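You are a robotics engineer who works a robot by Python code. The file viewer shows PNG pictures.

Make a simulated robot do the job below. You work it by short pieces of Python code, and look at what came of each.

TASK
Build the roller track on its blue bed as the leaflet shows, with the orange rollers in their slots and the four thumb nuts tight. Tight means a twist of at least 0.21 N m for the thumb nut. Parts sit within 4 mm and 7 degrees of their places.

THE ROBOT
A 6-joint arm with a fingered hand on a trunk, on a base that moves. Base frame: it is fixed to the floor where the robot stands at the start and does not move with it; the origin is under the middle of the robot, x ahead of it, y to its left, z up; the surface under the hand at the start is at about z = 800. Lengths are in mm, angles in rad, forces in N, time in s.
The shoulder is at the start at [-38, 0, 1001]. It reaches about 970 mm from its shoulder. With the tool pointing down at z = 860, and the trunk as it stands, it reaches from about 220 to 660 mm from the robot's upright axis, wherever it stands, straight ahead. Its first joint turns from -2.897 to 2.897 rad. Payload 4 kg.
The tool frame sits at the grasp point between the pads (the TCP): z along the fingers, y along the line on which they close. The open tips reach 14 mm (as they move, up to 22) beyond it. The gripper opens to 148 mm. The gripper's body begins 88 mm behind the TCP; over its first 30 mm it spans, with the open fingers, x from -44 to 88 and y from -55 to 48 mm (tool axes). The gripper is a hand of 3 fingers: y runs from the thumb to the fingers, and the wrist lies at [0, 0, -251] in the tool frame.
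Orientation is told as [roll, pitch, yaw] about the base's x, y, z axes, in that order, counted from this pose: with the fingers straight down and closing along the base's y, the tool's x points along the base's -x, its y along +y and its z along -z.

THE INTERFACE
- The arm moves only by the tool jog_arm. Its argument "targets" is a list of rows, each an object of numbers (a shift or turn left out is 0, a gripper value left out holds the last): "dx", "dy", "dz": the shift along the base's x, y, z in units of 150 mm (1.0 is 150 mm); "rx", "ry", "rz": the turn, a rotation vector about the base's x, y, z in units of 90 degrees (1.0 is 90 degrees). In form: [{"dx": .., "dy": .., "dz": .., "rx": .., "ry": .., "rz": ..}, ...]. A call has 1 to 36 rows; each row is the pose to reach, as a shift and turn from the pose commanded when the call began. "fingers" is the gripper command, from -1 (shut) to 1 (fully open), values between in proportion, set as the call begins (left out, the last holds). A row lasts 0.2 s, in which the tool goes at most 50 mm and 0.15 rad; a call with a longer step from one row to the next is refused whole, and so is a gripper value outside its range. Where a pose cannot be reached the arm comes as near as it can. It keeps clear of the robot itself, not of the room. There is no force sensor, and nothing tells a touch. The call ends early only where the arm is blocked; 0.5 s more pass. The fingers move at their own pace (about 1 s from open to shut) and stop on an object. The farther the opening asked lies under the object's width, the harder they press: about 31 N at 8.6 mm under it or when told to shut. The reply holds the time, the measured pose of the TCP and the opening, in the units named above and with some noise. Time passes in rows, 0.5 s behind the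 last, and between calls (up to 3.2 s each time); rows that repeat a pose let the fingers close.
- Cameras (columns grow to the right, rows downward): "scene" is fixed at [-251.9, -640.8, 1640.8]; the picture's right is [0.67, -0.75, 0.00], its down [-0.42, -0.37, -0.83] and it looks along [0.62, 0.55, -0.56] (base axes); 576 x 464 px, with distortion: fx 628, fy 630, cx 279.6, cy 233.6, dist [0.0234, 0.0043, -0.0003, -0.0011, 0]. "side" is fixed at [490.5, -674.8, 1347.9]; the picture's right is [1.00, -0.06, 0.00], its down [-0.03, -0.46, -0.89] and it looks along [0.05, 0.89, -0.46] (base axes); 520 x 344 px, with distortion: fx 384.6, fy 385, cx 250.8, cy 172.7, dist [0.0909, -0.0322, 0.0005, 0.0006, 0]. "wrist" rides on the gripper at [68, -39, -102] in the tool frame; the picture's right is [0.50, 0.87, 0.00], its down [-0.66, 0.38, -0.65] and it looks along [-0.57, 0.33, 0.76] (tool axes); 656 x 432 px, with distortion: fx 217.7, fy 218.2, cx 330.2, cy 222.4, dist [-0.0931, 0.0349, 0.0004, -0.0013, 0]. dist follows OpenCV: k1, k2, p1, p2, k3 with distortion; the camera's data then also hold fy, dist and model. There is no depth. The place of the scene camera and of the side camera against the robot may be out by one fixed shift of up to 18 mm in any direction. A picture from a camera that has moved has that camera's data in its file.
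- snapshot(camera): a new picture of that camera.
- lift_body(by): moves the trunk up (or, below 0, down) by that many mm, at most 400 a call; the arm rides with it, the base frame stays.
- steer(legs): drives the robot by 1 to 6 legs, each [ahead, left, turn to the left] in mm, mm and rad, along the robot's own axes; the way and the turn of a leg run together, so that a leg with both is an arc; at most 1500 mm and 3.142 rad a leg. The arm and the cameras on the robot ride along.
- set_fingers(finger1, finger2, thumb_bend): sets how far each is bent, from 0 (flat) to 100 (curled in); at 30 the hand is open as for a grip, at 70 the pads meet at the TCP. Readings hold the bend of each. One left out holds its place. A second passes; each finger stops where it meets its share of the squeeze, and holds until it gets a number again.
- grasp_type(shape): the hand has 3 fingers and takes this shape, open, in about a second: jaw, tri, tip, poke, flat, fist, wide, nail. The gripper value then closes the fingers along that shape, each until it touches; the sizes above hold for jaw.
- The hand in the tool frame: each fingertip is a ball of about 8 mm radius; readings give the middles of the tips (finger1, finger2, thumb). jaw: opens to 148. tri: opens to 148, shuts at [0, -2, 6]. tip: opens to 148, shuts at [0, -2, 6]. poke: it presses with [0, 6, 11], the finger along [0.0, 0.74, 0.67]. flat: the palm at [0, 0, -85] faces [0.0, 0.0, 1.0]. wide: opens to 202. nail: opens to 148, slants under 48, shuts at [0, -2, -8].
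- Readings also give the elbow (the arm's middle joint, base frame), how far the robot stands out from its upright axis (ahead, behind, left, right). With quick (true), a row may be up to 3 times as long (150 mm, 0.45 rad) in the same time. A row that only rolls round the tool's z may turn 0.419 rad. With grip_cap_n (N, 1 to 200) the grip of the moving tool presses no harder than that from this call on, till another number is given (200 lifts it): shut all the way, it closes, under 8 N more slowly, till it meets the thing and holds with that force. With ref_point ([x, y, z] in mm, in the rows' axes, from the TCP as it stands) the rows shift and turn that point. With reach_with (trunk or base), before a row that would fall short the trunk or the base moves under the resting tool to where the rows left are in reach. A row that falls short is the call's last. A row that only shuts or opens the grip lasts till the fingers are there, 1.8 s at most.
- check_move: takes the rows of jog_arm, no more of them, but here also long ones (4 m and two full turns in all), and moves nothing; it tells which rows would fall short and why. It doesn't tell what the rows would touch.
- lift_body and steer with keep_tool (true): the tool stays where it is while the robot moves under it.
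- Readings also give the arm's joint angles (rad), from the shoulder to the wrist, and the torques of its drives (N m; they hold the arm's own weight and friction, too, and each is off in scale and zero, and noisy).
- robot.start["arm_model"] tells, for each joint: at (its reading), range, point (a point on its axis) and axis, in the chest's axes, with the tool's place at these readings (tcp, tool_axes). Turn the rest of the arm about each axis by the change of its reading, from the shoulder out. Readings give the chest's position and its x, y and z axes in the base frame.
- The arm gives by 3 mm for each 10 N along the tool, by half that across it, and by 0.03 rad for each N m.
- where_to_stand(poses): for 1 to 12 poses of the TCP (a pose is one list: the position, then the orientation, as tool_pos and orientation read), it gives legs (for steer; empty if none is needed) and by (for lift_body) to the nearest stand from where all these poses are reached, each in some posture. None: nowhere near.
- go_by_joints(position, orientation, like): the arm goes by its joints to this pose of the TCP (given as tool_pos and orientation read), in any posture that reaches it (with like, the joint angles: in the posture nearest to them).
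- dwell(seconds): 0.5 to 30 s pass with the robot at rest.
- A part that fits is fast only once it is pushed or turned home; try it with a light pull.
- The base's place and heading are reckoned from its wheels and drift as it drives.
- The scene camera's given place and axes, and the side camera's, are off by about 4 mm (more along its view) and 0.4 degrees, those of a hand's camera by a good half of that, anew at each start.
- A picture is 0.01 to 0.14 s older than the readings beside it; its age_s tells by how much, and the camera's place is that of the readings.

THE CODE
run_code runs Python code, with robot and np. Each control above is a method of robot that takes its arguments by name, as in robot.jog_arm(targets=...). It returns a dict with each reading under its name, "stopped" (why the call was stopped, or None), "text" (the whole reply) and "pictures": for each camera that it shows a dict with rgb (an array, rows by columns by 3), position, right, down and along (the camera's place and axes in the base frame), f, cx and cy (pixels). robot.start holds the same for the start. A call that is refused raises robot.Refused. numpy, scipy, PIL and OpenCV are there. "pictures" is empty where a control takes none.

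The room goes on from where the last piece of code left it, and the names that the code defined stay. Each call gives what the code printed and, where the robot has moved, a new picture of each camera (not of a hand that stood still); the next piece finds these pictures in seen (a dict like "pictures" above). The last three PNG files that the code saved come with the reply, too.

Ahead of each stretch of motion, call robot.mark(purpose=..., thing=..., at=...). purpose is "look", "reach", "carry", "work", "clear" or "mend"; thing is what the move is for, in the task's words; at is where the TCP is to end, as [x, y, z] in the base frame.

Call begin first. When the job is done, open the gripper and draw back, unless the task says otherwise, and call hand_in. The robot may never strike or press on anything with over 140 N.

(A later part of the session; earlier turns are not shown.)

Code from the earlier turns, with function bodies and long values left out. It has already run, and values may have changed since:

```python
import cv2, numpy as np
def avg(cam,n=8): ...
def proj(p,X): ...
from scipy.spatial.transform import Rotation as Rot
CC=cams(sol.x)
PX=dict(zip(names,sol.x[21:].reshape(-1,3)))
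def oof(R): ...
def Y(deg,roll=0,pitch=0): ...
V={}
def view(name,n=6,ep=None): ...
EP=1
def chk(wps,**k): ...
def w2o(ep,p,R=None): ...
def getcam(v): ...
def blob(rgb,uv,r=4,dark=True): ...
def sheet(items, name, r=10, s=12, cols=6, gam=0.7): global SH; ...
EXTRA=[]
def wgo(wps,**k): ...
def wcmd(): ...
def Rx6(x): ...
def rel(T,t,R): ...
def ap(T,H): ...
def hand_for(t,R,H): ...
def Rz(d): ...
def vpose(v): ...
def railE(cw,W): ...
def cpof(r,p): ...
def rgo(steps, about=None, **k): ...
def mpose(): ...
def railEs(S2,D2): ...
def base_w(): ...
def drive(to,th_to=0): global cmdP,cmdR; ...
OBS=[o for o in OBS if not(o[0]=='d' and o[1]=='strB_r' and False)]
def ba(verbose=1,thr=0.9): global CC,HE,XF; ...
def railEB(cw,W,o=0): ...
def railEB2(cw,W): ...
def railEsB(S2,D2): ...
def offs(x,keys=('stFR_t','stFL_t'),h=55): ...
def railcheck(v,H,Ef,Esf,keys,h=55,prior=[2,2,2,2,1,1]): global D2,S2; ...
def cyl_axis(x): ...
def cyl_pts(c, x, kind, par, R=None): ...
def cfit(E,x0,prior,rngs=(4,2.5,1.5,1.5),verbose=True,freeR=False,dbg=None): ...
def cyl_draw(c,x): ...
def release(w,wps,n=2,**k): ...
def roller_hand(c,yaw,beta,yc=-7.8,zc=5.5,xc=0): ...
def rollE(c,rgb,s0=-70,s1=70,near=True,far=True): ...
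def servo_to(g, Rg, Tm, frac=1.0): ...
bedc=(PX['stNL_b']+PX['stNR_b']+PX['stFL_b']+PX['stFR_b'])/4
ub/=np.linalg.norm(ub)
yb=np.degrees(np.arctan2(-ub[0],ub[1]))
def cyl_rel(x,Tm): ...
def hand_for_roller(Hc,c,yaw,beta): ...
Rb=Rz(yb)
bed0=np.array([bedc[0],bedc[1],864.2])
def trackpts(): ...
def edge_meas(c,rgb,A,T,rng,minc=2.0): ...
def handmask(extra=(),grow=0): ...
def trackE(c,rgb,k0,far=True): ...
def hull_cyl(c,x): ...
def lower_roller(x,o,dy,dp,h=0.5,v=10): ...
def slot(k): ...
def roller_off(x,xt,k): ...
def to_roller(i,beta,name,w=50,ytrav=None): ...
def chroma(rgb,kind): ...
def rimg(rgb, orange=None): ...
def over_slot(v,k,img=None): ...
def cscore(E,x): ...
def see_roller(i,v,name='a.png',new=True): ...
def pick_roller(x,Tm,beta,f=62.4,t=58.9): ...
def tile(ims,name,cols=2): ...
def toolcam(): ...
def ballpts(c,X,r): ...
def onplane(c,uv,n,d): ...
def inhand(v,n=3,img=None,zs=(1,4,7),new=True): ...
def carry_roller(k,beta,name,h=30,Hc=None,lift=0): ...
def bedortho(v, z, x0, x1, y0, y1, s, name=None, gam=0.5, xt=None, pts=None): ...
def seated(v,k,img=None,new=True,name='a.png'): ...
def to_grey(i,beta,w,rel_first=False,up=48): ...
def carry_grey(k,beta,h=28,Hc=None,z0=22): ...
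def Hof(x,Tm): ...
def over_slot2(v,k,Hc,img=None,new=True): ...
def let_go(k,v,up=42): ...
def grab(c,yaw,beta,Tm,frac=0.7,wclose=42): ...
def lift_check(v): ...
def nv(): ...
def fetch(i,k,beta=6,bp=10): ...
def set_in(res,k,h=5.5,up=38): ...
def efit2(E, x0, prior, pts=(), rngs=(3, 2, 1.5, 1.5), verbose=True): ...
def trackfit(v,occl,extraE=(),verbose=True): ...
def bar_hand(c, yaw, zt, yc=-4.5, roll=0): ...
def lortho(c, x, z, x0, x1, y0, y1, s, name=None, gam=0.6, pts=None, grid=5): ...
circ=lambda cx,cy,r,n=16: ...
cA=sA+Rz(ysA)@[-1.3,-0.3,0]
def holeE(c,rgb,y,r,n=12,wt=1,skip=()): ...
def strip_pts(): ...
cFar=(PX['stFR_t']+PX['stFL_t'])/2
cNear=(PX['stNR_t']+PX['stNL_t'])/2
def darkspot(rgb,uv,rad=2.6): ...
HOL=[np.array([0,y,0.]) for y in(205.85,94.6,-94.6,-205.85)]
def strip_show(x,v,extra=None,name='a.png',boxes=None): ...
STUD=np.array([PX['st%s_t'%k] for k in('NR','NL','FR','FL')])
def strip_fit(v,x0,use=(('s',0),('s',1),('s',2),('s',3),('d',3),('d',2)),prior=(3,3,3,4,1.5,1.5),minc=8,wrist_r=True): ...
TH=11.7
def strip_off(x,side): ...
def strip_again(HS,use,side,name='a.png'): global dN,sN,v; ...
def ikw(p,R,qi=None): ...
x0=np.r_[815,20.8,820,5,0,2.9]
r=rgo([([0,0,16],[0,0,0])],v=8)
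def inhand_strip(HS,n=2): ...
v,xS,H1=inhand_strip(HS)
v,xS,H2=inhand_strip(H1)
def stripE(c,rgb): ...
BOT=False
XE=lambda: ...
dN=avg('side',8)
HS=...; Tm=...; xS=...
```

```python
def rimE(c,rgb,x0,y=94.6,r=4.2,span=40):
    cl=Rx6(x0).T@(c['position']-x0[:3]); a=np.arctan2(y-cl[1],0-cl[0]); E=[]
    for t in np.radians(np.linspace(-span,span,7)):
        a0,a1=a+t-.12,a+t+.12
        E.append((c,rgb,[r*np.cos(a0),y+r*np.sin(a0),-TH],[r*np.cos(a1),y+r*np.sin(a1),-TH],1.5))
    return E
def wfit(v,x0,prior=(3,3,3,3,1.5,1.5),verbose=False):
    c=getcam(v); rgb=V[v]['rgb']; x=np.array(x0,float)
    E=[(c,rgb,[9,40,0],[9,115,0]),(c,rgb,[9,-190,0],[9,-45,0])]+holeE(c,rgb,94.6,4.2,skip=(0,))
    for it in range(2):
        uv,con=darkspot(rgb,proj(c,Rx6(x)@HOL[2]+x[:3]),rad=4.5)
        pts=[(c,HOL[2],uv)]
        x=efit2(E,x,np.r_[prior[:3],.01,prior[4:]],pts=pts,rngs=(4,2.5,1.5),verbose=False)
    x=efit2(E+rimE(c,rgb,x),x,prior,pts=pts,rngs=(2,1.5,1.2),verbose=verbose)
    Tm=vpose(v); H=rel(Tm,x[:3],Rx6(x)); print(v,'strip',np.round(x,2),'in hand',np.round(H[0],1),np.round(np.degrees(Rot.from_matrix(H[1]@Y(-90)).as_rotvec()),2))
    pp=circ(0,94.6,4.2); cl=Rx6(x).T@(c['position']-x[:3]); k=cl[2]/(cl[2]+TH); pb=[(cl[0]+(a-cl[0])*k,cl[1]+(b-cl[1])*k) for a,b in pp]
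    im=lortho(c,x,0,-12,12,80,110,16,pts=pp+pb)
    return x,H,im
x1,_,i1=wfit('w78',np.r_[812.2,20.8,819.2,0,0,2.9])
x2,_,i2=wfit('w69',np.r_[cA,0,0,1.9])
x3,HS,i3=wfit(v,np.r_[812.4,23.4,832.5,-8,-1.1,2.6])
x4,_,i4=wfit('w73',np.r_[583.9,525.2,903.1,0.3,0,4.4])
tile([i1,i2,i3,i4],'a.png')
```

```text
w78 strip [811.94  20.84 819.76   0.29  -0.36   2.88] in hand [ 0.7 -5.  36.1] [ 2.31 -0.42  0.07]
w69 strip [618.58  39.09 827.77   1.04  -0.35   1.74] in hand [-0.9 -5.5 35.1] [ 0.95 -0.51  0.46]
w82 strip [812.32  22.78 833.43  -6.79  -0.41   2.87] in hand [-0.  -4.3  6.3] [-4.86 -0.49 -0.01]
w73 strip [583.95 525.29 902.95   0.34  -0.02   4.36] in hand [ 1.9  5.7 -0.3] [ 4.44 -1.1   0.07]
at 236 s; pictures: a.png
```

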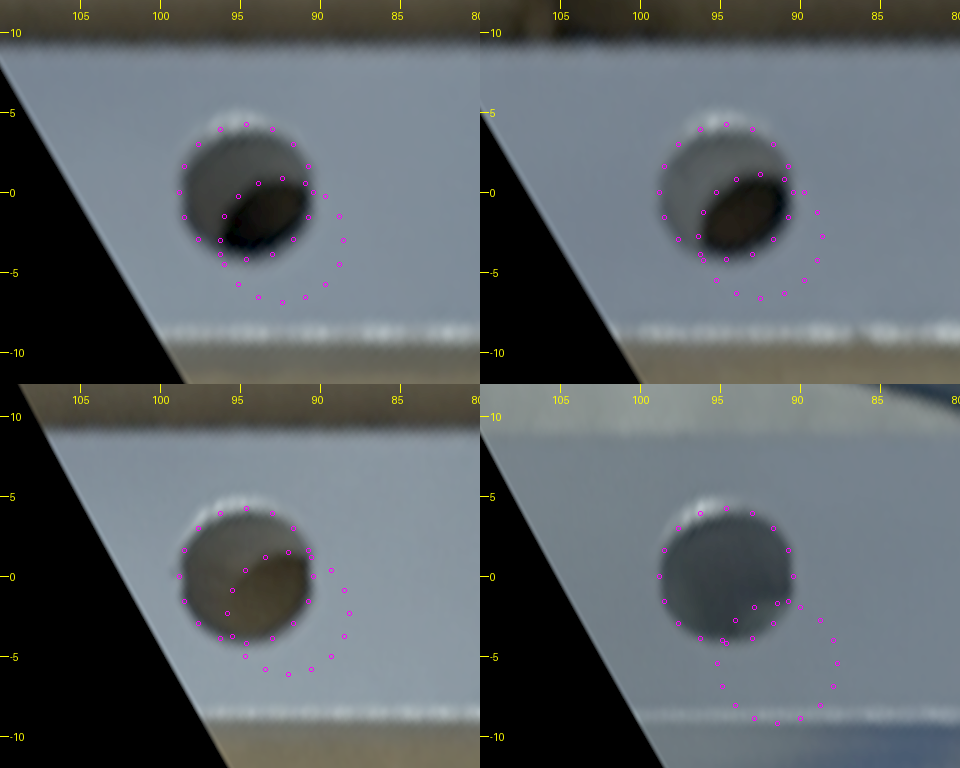

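```python
HS=(np.array([0,-4.3,6.4]),Rot.from_rotvec(np.radians([-5.4,-0.4,0])).as_matrix()@Y(-90).T)
xT=np.r_[cNear[:2],906,0,0,yb]
ph,Rh=hand_for(xT[:3],Rx6(xT),HS); print(ph,np.degrees(oof(Rh)))
p,R=wcmd()
Rm_=Rot.from_rotvec(0.5*Rot.from_matrix(Rh@R.T).as_rotvec()).as_matrix()@R
wps=[(p+[-6,0,55],R),([700,35,908],R),([520,120,922],Rm_),([ph[0]+8,ph[1]-70,925],Rh),(ph,Rh)]
print(chk([w2o(EP,*q) for q in wps]))
robot.mark(purpose='carry',thing='second metal strip',at=list(ph-[0,0,23]))
r=wgo(wps,v=34,blend=25,ease=3)
v=nv(); view(v,4); sN=avg('scene',8); dN=avg('side',8)
t_,R_=ap(vpose(v),HS); x0=np.r_[t_,Rot.from_matrix(R_).as_euler('yxz',degrees=True)]; print(x0)
xS,H1,im=wfit(v,x0); im.save('b.png')
strip_show(xS,v,extra=STUD); o=strip_off(xS,'N')
```

```text
[409.092 512.455 911.967] [ -5.4     0.399 -85.682]
every row is in reach
t 241.9 stopped: None | pos [406.3, 519.3, 911.7] ori [-0.093, 0.005, -1.492] w 20.0 
  tips [[21.4, 9.8, 6.4], [-21.4, 9.8, 5.2], [0.1, -18.4, 10.5]] bend [62.0, 62.0, 69.0] 
  q [-0.988, 0.885, 0.0, 1.29, -0.007, 0.963, 0.92] tq [-2.14, -22.23, -1.18, -6.37, 0.14, -0.09, 0.08] 
  base [102.0, 6.8, 0.012] chest [57.4, 1.0, 1155.0] [0.995, 0.0061, -0.0993] travel [-300.0, 17.0] out [387.0, 260.0, 609.0, 260.0]
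  err [ 1.9 -0.9 -0.3] [-0.11 -0.08  0.07] rows 26
[405.637 511.878 904.798  -0.087  -0.048   4.431]
w83 strip [405.56 512.2  904.42  -0.56  -0.53   4.64] in hand [ 0.3 -4.3  6.8] [-5.87 -0.89 -0.19]
NL [ 0.4 -0.2  2.2]  NR [ 2.6 -0.   5.8]
at 242 s; pictures: scene, wrist, side, b.png, t.png, a.png
```

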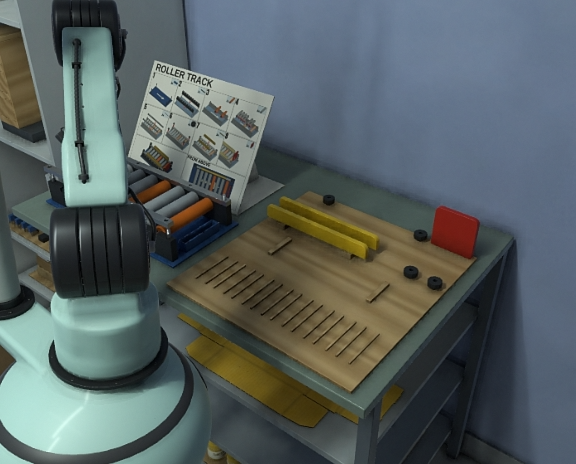

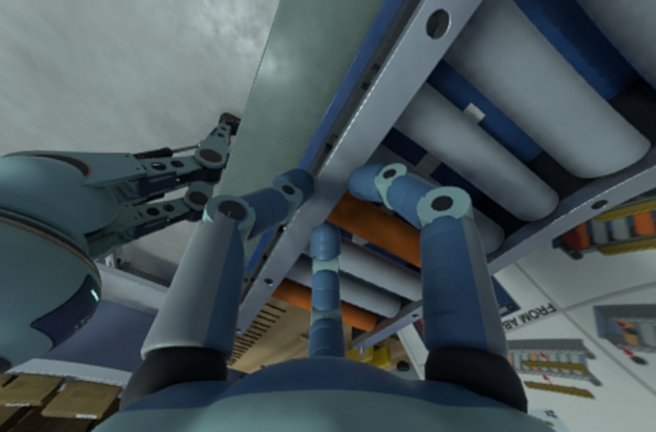

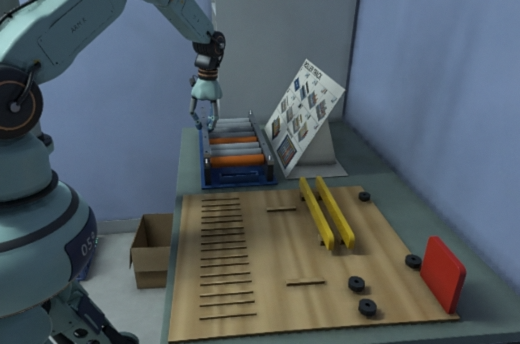

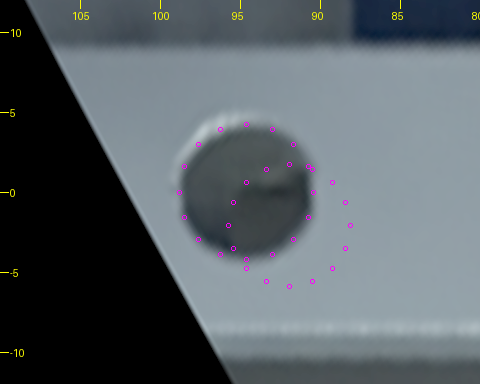

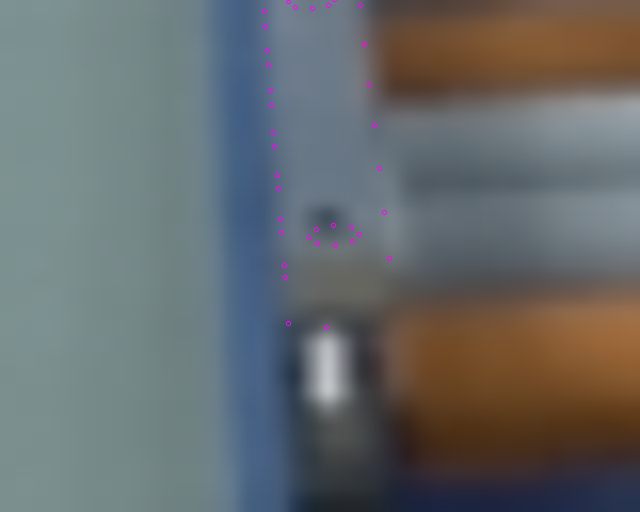

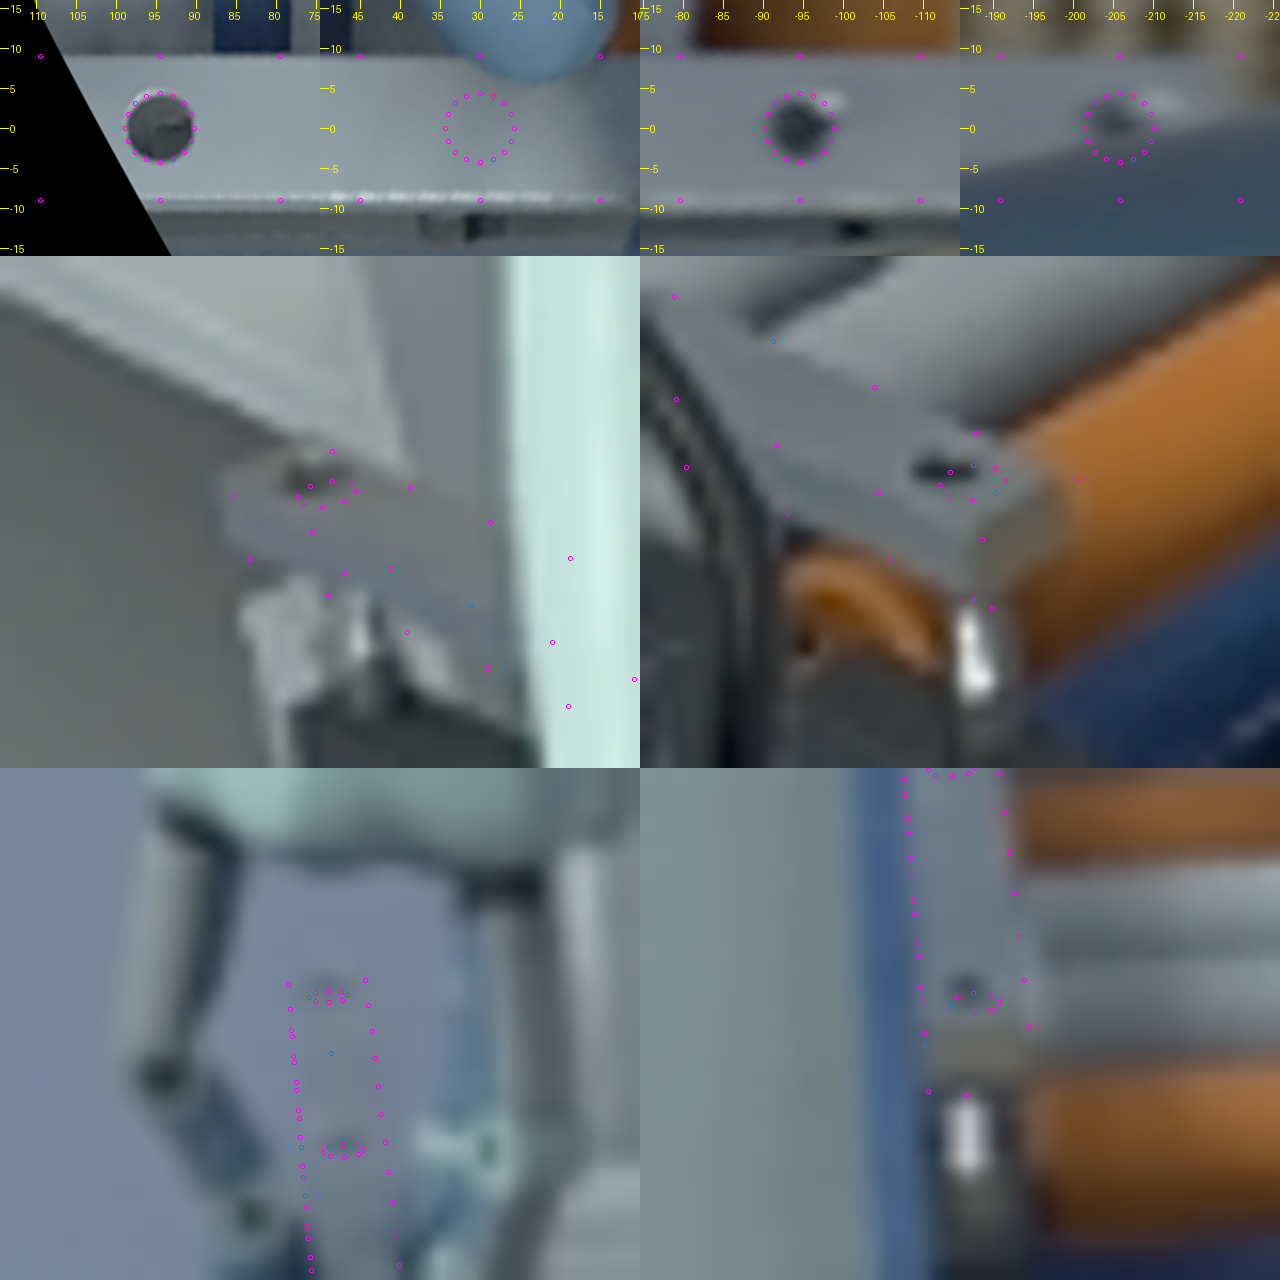

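```python
def fixed_fit(x0,use,prior=(5,5,5,.01,1,1),sh=None):
    x=np.array(x0,float); pts=[]
    for cn,h in use:
        u0=proj(CC[cn],Rx6(x)@HOL[h]+x[:3])+(0 if sh is None else np.array(sh[cn]))
        uv,con=darkspot((sN if cn=='s' else dN)['rgb'],u0,rad=2.4 if cn=='s' else 1.6); print(cn,h,np.round(uv-u0,1),round(con),end='; ')
        pts.append((CC[cn],HOL[h],uv))
    return efit2([],x,prior,pts=pts,rngs=(1,))
xF=fixed_fit(xS,(('s',0),('s',3),('d',3),('d',0),('d',1)),sh={'s':(-.8,-.7),'d':(-.3,-.5)})
o=strip_off(xF,'N'); strip_show(xF,v,extra=STUD)
tile([bedortho(v,11.7,70,115,-220,150,4,pts=[(81.2,y) for y in np.arange(-220,220,10)]+[(99.2,y) for y in np.arange(-220,220,10)]+[(90.2,s) for s in(-205.85,-94.6,94.6)]),bedortho(v,0,-120,-75,-220,150,4,pts=[(-99.2,y) for y in np.arange(-220,220,10)]+[(-97,47*(k-4.5)+s) for k in range(1,9) for s in(-7,7)])],'b.png',cols=1)
```

```text
s 0 [-0.4 -0.2] 34; s 3 [-1. -0.] 59; d 3 [-0.2 -0.5] 21; d 0 [ 0.3 -0.2] 14; d 1 [0.4 0.1] 18; pose [404.84 516.72 905.1   -0.56  -0.52   4.47] sd [0.28 0.64 0.38 0.01 0.07 0.07]
 edges []
 pts [[0.1, 0.0], [-0.0, -0.0], [0.1, 0.1], [0.0, 0.1], [-0.2, -0.2]]
NL [0.7 4.4 2.9]  NR [1.6 4.5 6.5]
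at 242 s; pictures: t.png, a.png, b.png
```

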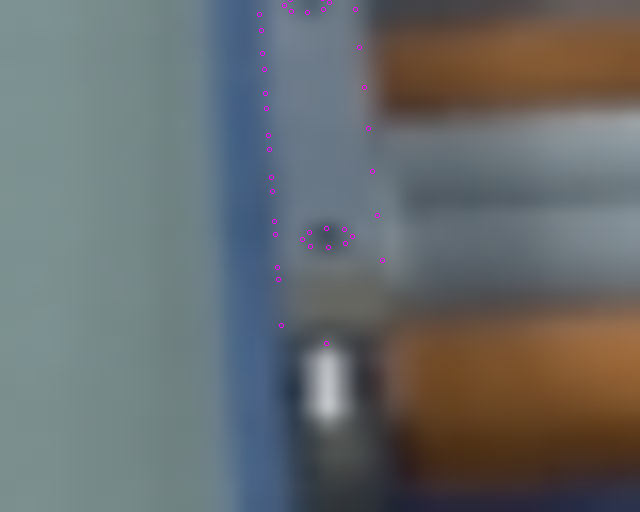

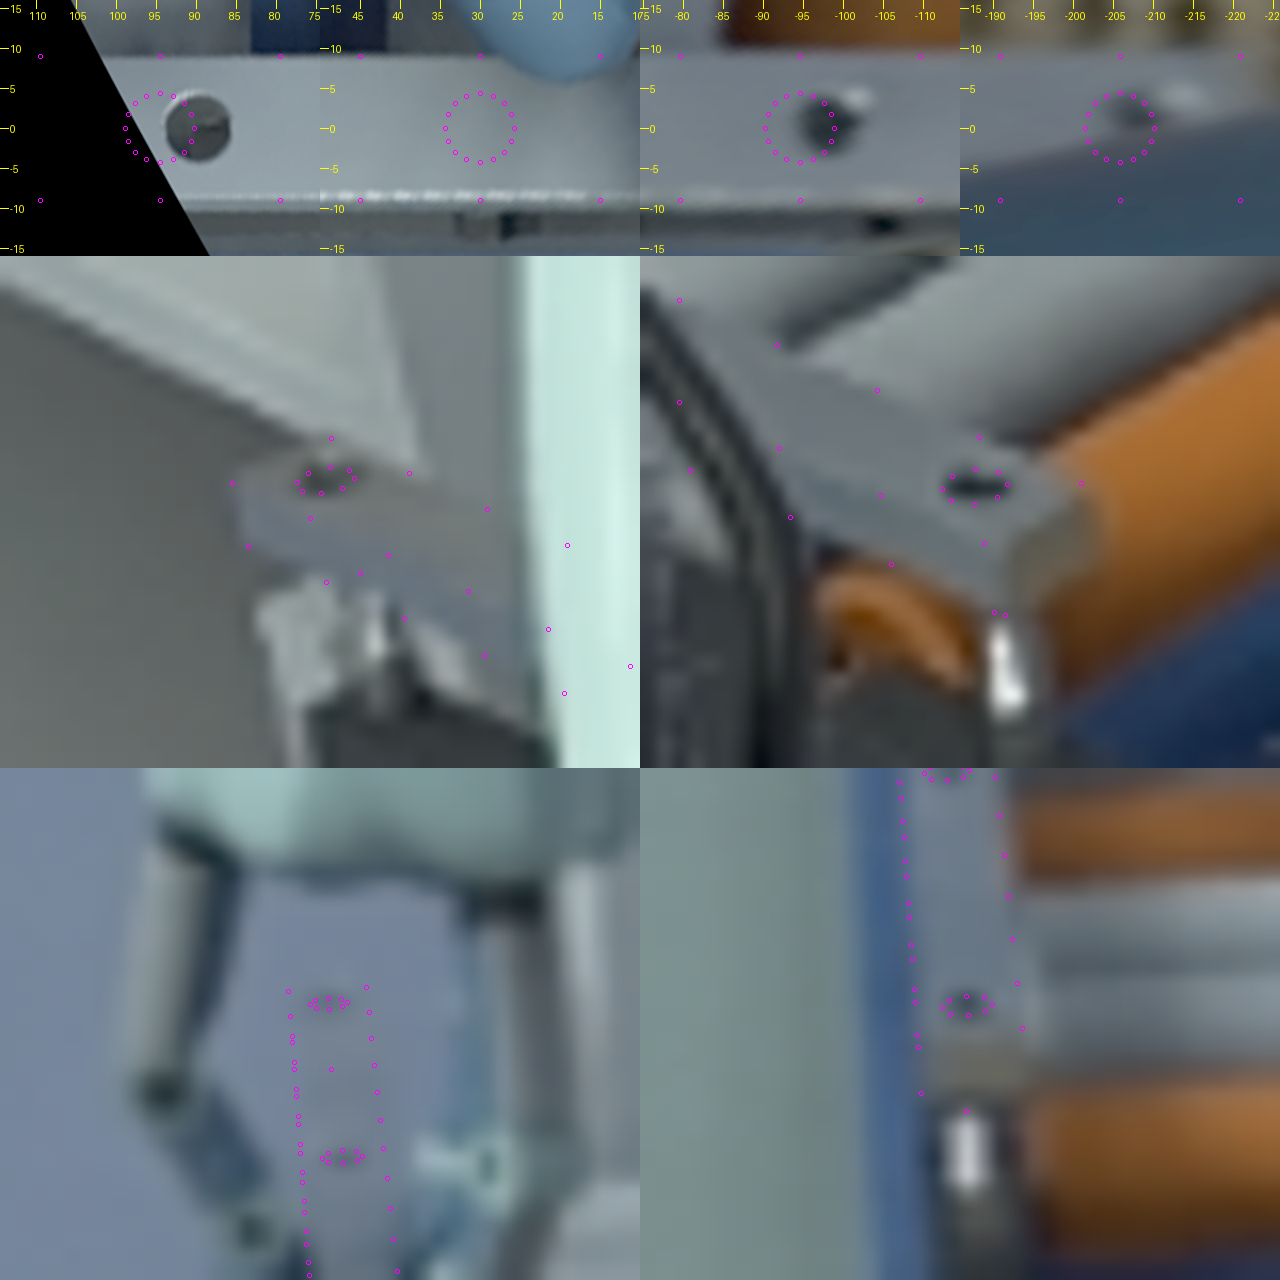

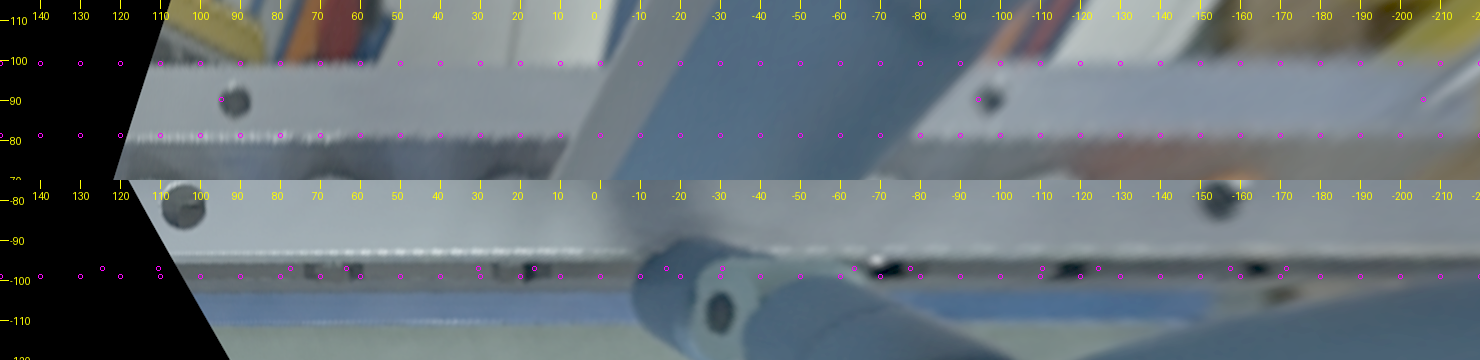

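```python
PX['fs_l']=np.r_[cFar[:2],876]+ub*94.6; PX['fs_r']=np.r_[cFar[:2],876]-ub*94.6
EXTRA.append(lambda I:np.r_[(I('fs_l')[:2]-(I('stFR_t')[:2]+(I('stFL_t')[:2]-I('stFR_t')[:2])*(205.85+94.6)/411.7))/.5,(I('fs_r')[:2]-(I('stFR_t')[:2]+(I('stFL_t')[:2]-I('stFR_t')[:2])*(205.85-94.6)/411.7))/.5,(I('fs_l')[2]-876)/.3,(I('fs_r')[2]-876)/.3])
c=getcam(v); its=[]
for k in('fs_l','fs_r'):
    uv=blob(V[v]['rgb'],proj(c,PX[k]-ub*3.4),r=6 if k=='fs_l' else 3.5); OBS.append((v,k,uv)); its.append((k,V[v]['rgb'],uv))
uv=blob(V['w76']['rgb'],proj(getcam('w76'),PX['fs_r']),r=6); OBS.append(('w76','fs_r',uv)); its.append(('w76',V['w76']['rgb'],uv))
sheet(its,'b.png')
ba(0,thr=1.3); print(V[v]['dv'][:3],np.degrees(V[v]['dv'][3:]),V['w77']['dv'][:3],np.degrees(V['w77']['dv'][3:]))
xS,H1,im=wfit(v,xS+[0,3.5,0,0,0,0]); o=strip_off(xS,'N')
xF=fixed_fit(xF,(('s',0),('s',3),('d',3),('d',0),('d',1))); o2=strip_off(xF,'N')
print(wcmd()[0],vpose(v)[0])
```

```text
cost 90.72668254946207 HE [1.54  0.948 0.456] [0.033 0.35  0.076]
EP {1: ([0.8, -3.3], -0.19), 2: ([3.7, 1.3], -0.16), 3: ([1.0, -1.6], -0.37), 4: ([3.4, 3.0], -0.41), 5: ([2.5, -5.1], -0.2)}
  big w0 railB_L [-1.5 -0.3]
  big w12 stNL_t [-0.1  1.9]
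  big s bed_FL [-1.3 -0.2]
  big w23 bed_FR [-1.4  0.4]
[-0.198  0.606 -0.018] [0.027 0.008 0.027] [ 0.2   -0.613  0.128] [-0.023  0.002 -0.017]
w83 strip [405.3  514.29 904.54  -0.54  -0.49   4.64] in hand [ 0.1 -3.9  6.6] [-5.85 -0.88 -0.23]
NL [0.9 3.5 1.6]  NR [2.8 2.4 5. ]  
s 0 [ 0.1 -0. ] 34; s 3 [-0.1 -0.1] 59; d 3 [-0.2 -0.3] 21; d 0 [-0.2 -0.2] 14; d 1 [0.  0.1] 18; pose [404.49 516.2  905.7   -0.56  -0.6    4.43] sd [0.28 0.64 0.38 0.01 0.07 0.07]
 edges []
 pts [[-0.0, 0.0], [0.0, -0.0], [-0.0, 0.1], [0.1, 0.1], [-0.1, -0.2]]
NL [1.  5.4 2.4]  NR [1.4 4.3 6.5]  
[408.591 514.045 911.967] [409.818 514.478 910.718]
at 242 s; pictures: b.png
```

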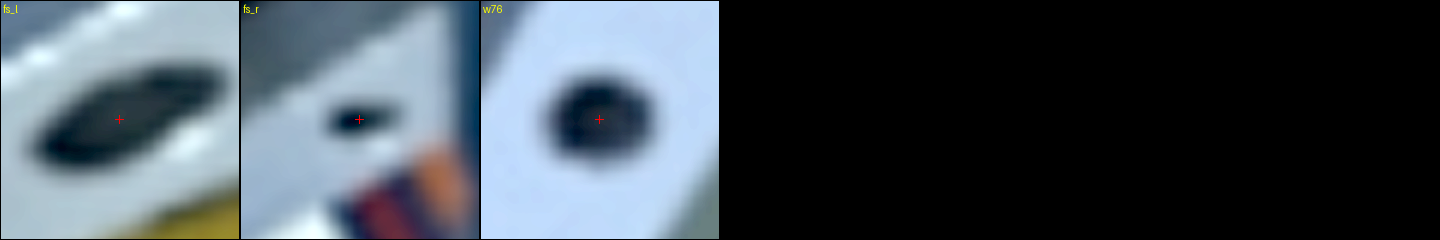

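```python
def refresh_bed():
    global bedc,bed0,yb,ub,Rb,cFar,cNear,STUD
    S={k:PX['st%s_t'%k] for k in('NR','NL','FR','FL')}
    c=np.mean(list(S.values()),0); d=(S['NL']-S['NR'])+(S['FL']-S['FR']); y=np.degrees(np.arctan2(-d[0],d[1]))
    print('bed',np.round(c,2),round(y,2),'was',np.round(bed0,2),round(yb,2),{k:np.round(Rz(y).T@(S[k]-c),1).tolist() for k in S})
    bedc=np.r_[c[:2],bedc[2]]; bed0=np.r_[c[:2],bed0[2]]; yb=y; Rb=Rz(y); ub=Rb[:,1].copy()
    cFar=(S['FR']+S['FL'])/2; cNear=(S['NR']+S['NL'])/2; STUD=np.array(list(S.values()))
refresh_bed()
r=rgo([(Rb@[-1.4,-3.9,-1.2],Rb@[0.5,0.5,-0.18])],about=xS[:3],v=5)
HS=H1
def nearcheck():
    global v,sN,dN,xS,xF
    v=nv(); view(v,4); sN=avg('scene',8); dN=avg('side',8)
    t_,R_=ap(vpose(v),HS); x0=np.r_[t_,Rot.from_matrix(R_).as_euler('yxz',degrees=True)]
    xS,H,im=wfit(v,x0); strip_off(xS,'N')
    xF=fixed_fit(xS+[0,1,0.5,0,0,0],(('s',0),('s',3),('d',3),('d',0),('d',1))); strip_off(xF,'N'); strip_show(xF,v,extra=STUD)
    tile([bedortho(v,11.7,70,115,-220,150,4,pts=[(81.2,y) for y in np.arange(-220,220,10)]+[(99.2,y) for y in np.arange(-220,220,10)]+[(90.2,s) for s in(-205.85,-94.6,94.6)]),bedortho(v,0,-120,-75,-220,150,4,pts=[(-99.2,y) for y in np.arange(-220,220,10)]+[(-97,47*(k-4.5)+s) for k in range(1,9) for s in(-7,7)])],'b.png',cols=1)
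nearcheck()
```

```text
bed [493.8  518.01 889.56] 4.35 was [494.56 519.03 864.2 ] 4.34 {'NR': [-90.2, -205.3, 0.1], 'NL': [-90.3, 205.2, -0.1], 'FR': [90.2, -205.2, 0.1], 'FL': [90.3, 205.3, -0.1]}
t 242.7 stopped: None | pos [403.8, 516.7, 910.1] ori [-0.098, 0.013, -1.493] w 20.0 
  tips [[21.4, 9.8, 6.4], [-21.4, 9.8, 5.2], [0.1, -18.4, 10.5]] bend [62.0, 62.0, 69.0] 
  q [-0.983, 0.874, 0.0, 1.312, 0.003, 0.946, 0.908] tq [-2.99, -22.06, -1.25, -6.41, 0.0, -0.01, 0.18] 
  base [102.0, 6.7, 0.012] chest [57.4, 1.0, 1155.0] [0.995, 0.0061, -0.0993] travel [-300.0, 17.0] out [387.0, 260.0, 604.0, 260.0]
  err [ 0.4  0.6 -0.6] [-0.13 -0.3   0.19] rows 3
w84 strip [403.98 510.84 904.98  -0.07  -0.04   4.64] in hand [ 0.1 -3.9  6.5] [-5.77 -0.83 -0.24]
NL [-0.8  0.3  3.6]  NR [ 1.2 -0.9  3.8]  
s 0 [0.  0.3] 51; s 3 [-0.6  0.2] 63; d 3 [-0.4  0. ] 20; d 0 [ 0.2 -0.1] 20; d 1 [-0.1 -0. ] 18; pose [403.49 512.29 905.09  -0.07  -0.1    4.44] sd [0.28 0.64 0.38 0.01 0.07 0.07]
 edges []
 pts [[-0.0, -0.2], [0.0, -0.0], [-0.0, -0.0], [-0.1, 0.2], [0.0, 0.1]]
NL [-0.5  1.7  3.5]  NR [0.1 0.6 4.1]
at 243 s; pictures: scene, wrist, side, t.png, a.png, b.png
```

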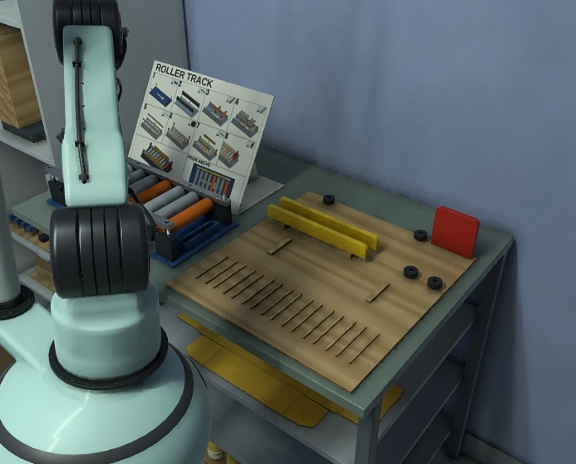

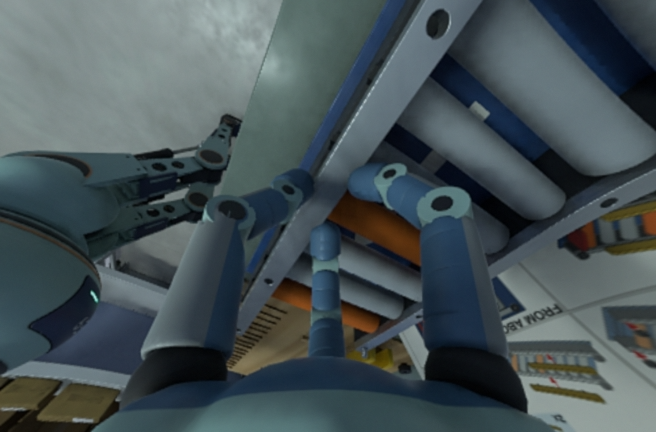

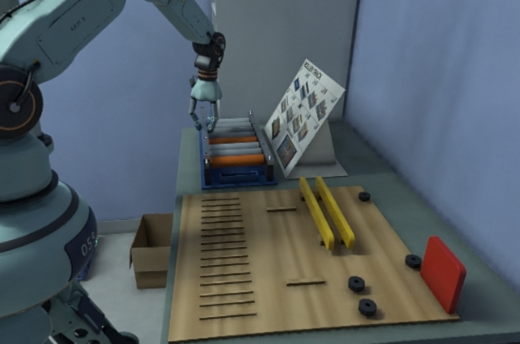

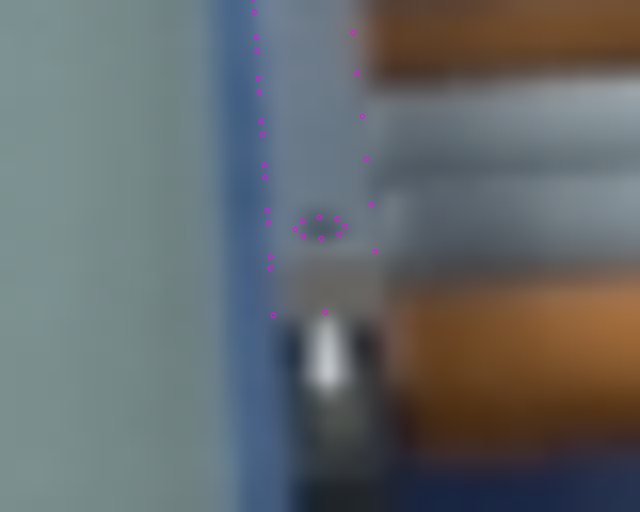

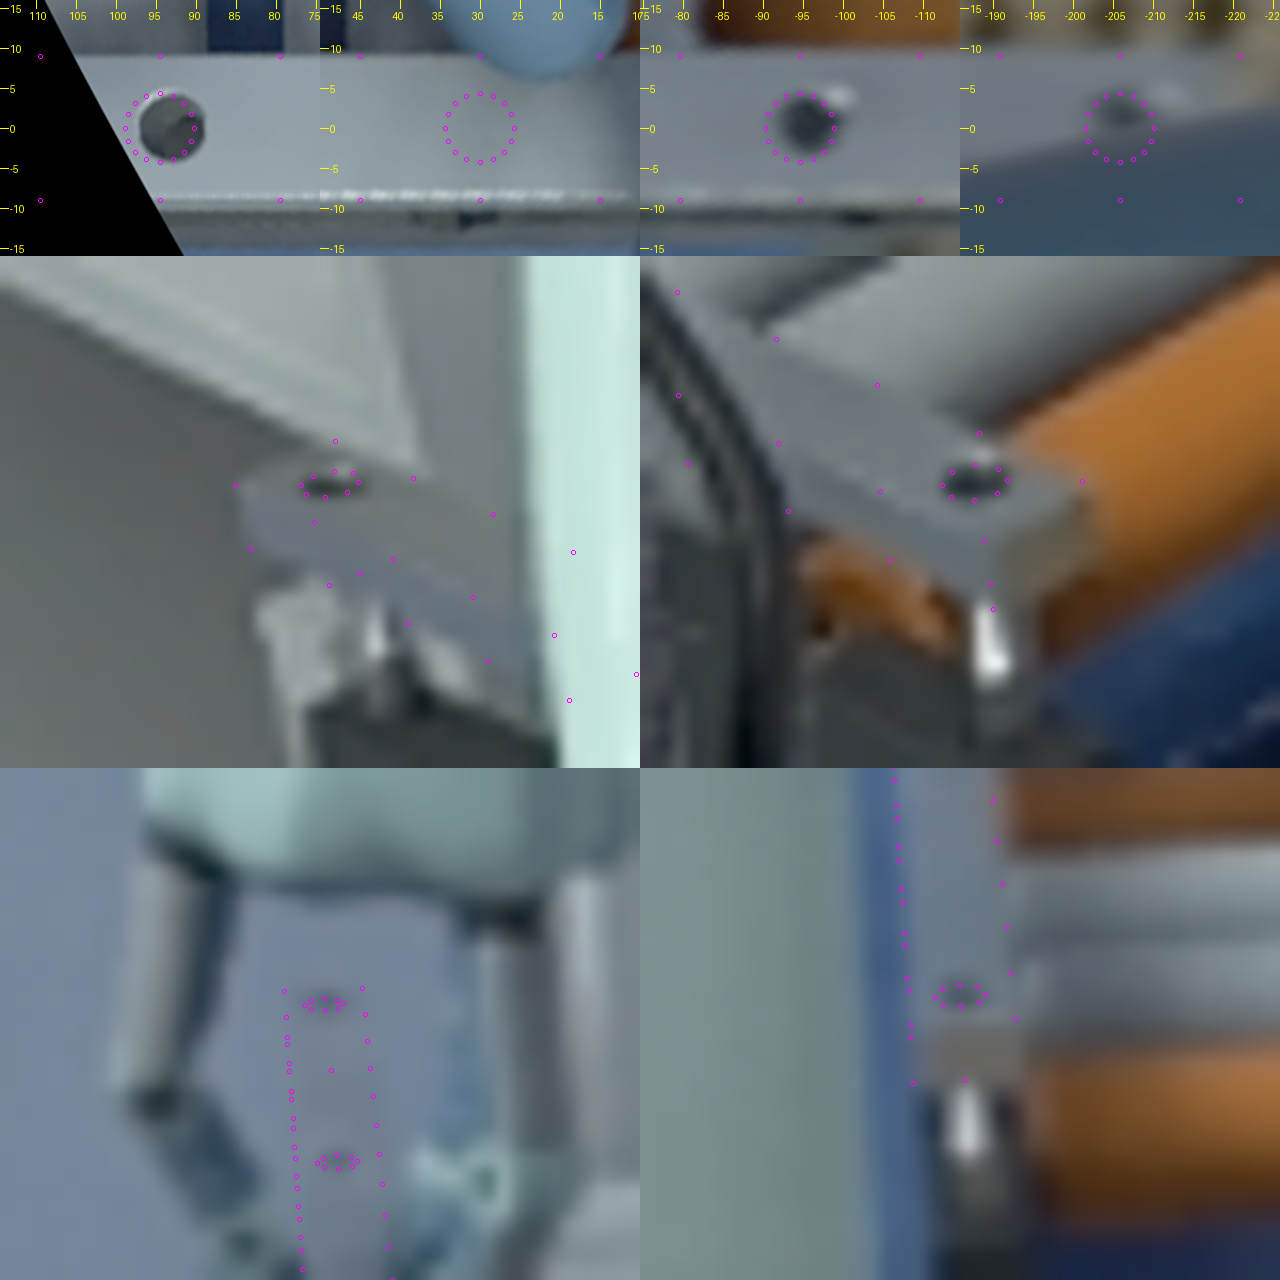

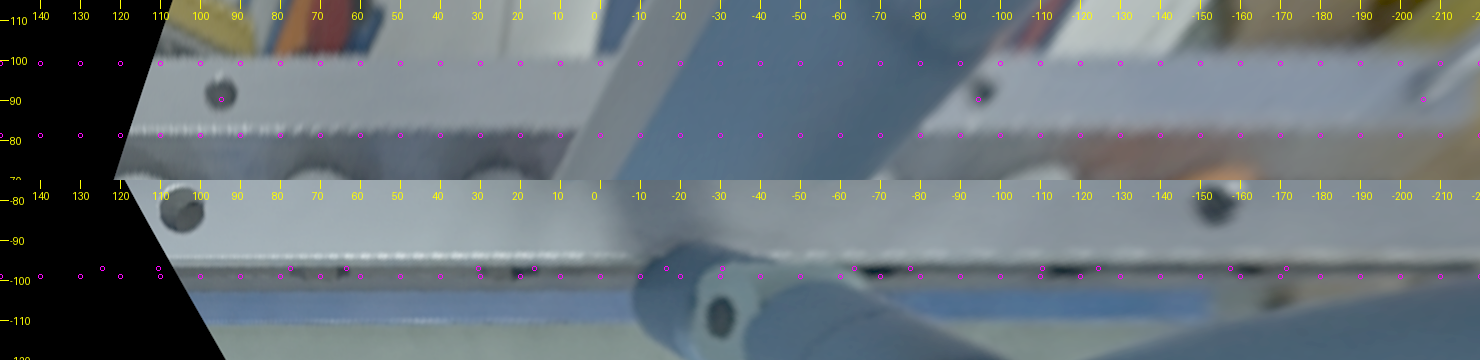

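```python
d=Rb@[0,-0.4,0]; rv=Rb@[0.05,0,-0.15]
r=rgo([(d+[0,0,-3],rv),(d+[0,0,-19],rv)],about=xS[:3],v=4,blend=1)
v=nv(); view(v,3); sN=avg('scene',5); dN=avg('side',5)
t_,R_=ap(vpose(v),HS); x0=np.r_[t_,Rot.from_matrix(R_).as_euler('yxz',degrees=True)]
xS,H,im=wfit(v,x0); strip_off(xS,'N'); strip_show(xS,v,extra=STUD)
```

```text
t 244.3 stopped: None | pos [403.8, 515.3, 895.1] ori [-0.102, 0.017, -1.5] w 20.5 
  tips [[21.4, 9.8, 6.4], [-21.4, 9.8, 5.2], [0.1, -18.4, 10.5]] bend [62.0, 62.0, 68.0] 
  q [-0.977, 0.899, 0.0, 1.316, 0.012, 0.916, 0.904] tq [-1.77, -17.14, -1.32, -4.66, 0.01, -0.37, 0.07] 
  base [102.0, 6.7, 0.012] chest [57.1, 0.5, 1155.1] [0.9951, 0.0062, -0.0989] travel [-300.0, 17.0] out [389.0, 260.0, 603.0, 260.0]
  err [ 0.4 -0.4  3.4] [ 0.03 -0.06 -0.05] rows 7
w85 strip [403.75 509.53 890.04   1.77  -3.48   4.18] in hand [ 0.3 -4.3  6.6] [-4.11 -4.57  0.08]
NL [  0.1  -2.1 -23.6]  NR [-1.2 -2.5  1.2]
at 244 s; pictures: scene, wrist, side, t.png, a.png
```

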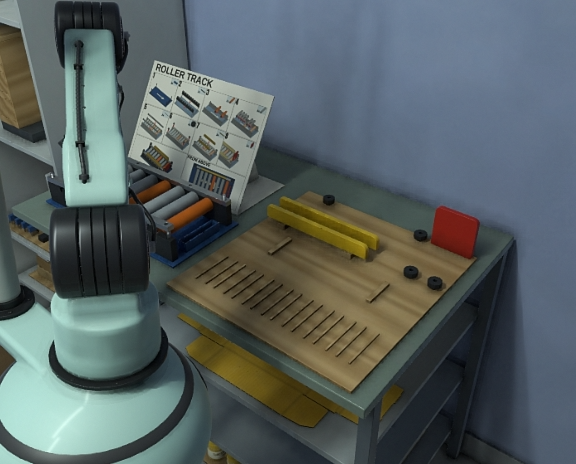

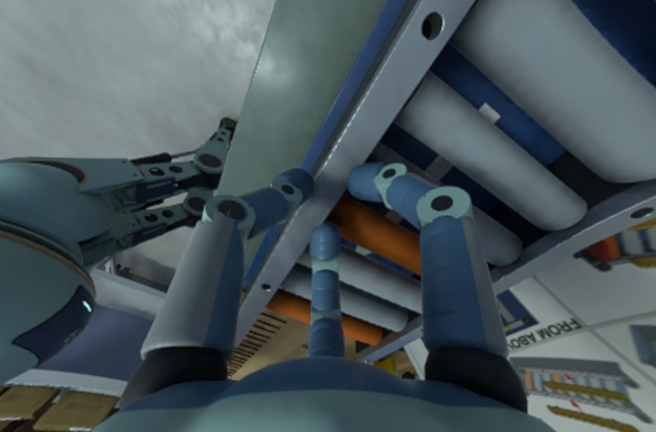

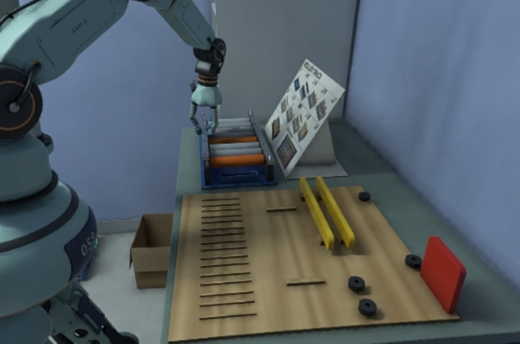

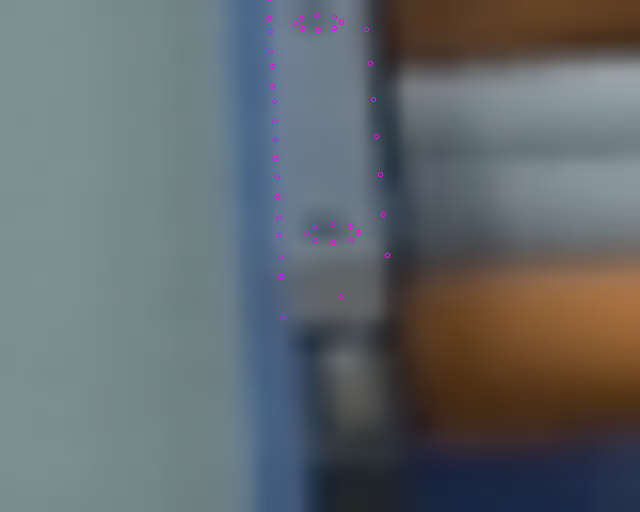

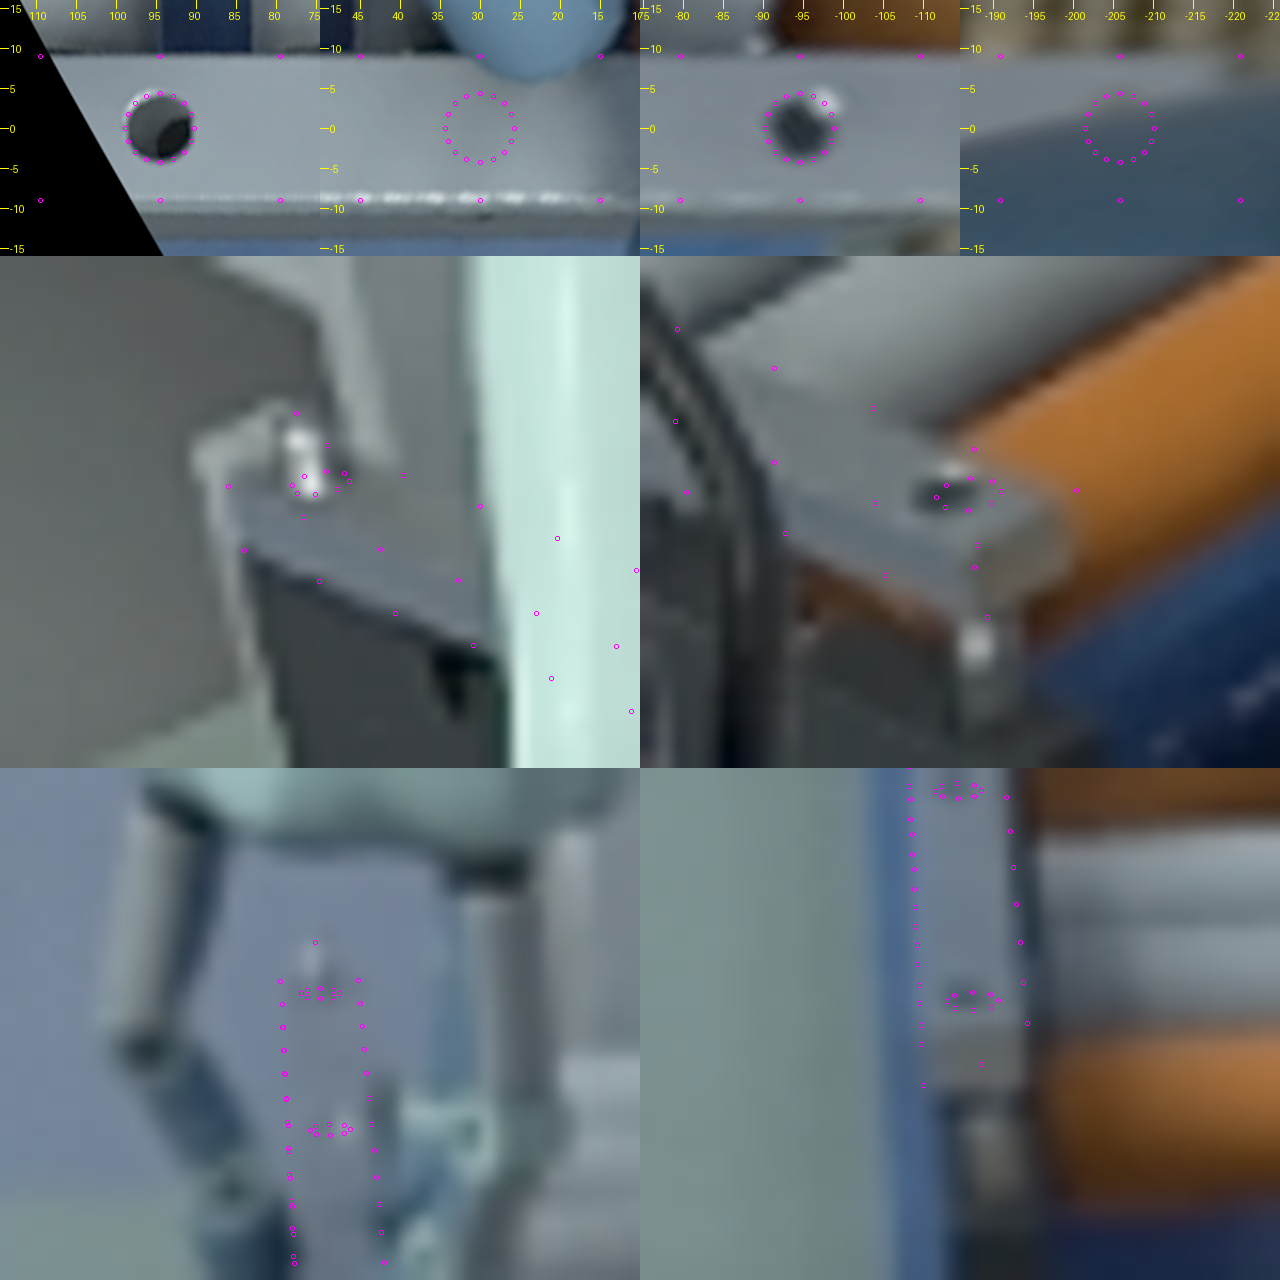

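```python
robot.mark(purpose='mend',thing='second metal strip',at=list(wcmd()[0]+[1.8,0,0]))
r=rgo([([0,0,1.5],[0,0,0.15]),([0,0,1.5],[0,0,0.55])],about=PX['stNL_t'],v=1.0,blend=0.2)
def nearcheck2():
    global v,sN,dN,xS,HS
    v=nv(); view(v,3); sN=avg('scene',5); dN=avg('side',5)
    best=None
    for dp in(0,2,4):
        t_,R_=ap(vpose(v),HS); x0=np.r_[t_,Rot.from_matrix(R_).as_euler('yxz',degrees=True)]+[0,0,0,0,dp,0]
        try: x,H,im=wfit(v,x0)
        except Exception as e: print(e); continue
        s=darkspot(V[v]['rgb'],proj(getcam(v),Rx6(x)@HOL[2]+x[:3]),4.5)[1]+darkspot(V[v]['rgb'],proj(getcam(v),Rx6(x)@HOL[1]+x[:3]),12)[1]
        if best is None or s>best[0]+1: best=(s,x,H)
    xS,HS=best[1:]; strip_off(xS,'N'); strip_show(xS,v,extra=STUD)
HS=H; nearcheck2()
```

```text
t 245.8 stopped: None | pos [404.9, 515.8, 893.3] ori [-0.104, 0.02, -1.493] w 20.5 
  tips [[20.8, 9.2, 6.9], [-21.4, 9.8, 5.2], [0.1, -18.4, 10.5]] bend [62.0, 62.0, 68.0] 
  q [-0.974, 0.904, 0.0, 1.309, 0.012, 0.922, 0.894] tq [-2.66, -22.23, -1.37, -6.54, 0.01, 0.01, 0.15] 
  base [102.0, 6.7, 0.012] chest [57.3, 0.9, 1155.0] [0.995, 0.0061, -0.0993] travel [-300.0, 17.0] out [391.0, 260.0, 604.0, 260.0]
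  err [-0.5 -0.1  0.1] [ 0.19  0.07 -0.2 ] rows 6
w86 strip [406.11 510.32 885.84   1.96  -2.74   4.5 ] in hand [ 0.3 -4.3  7. ] [-3.99 -3.83  0.11]
w86 strip [406.11 510.32 885.84   1.96  -2.74   4.5 ] in hand [ 0.3 -4.3  7. ] [-3.99 -3.83  0.11]
w86 strip [406.11 510.31 885.85   1.99  -2.73   4.5 ] in hand [ 0.3 -4.3  7. ] [-3.96 -3.82  0.11]
NL [  1.4  -1.2 -25.2]  NR [ 2.3 -1.9 -5.6]
at 246 s; pictures: scene, wrist, side, t.png, a.png
```

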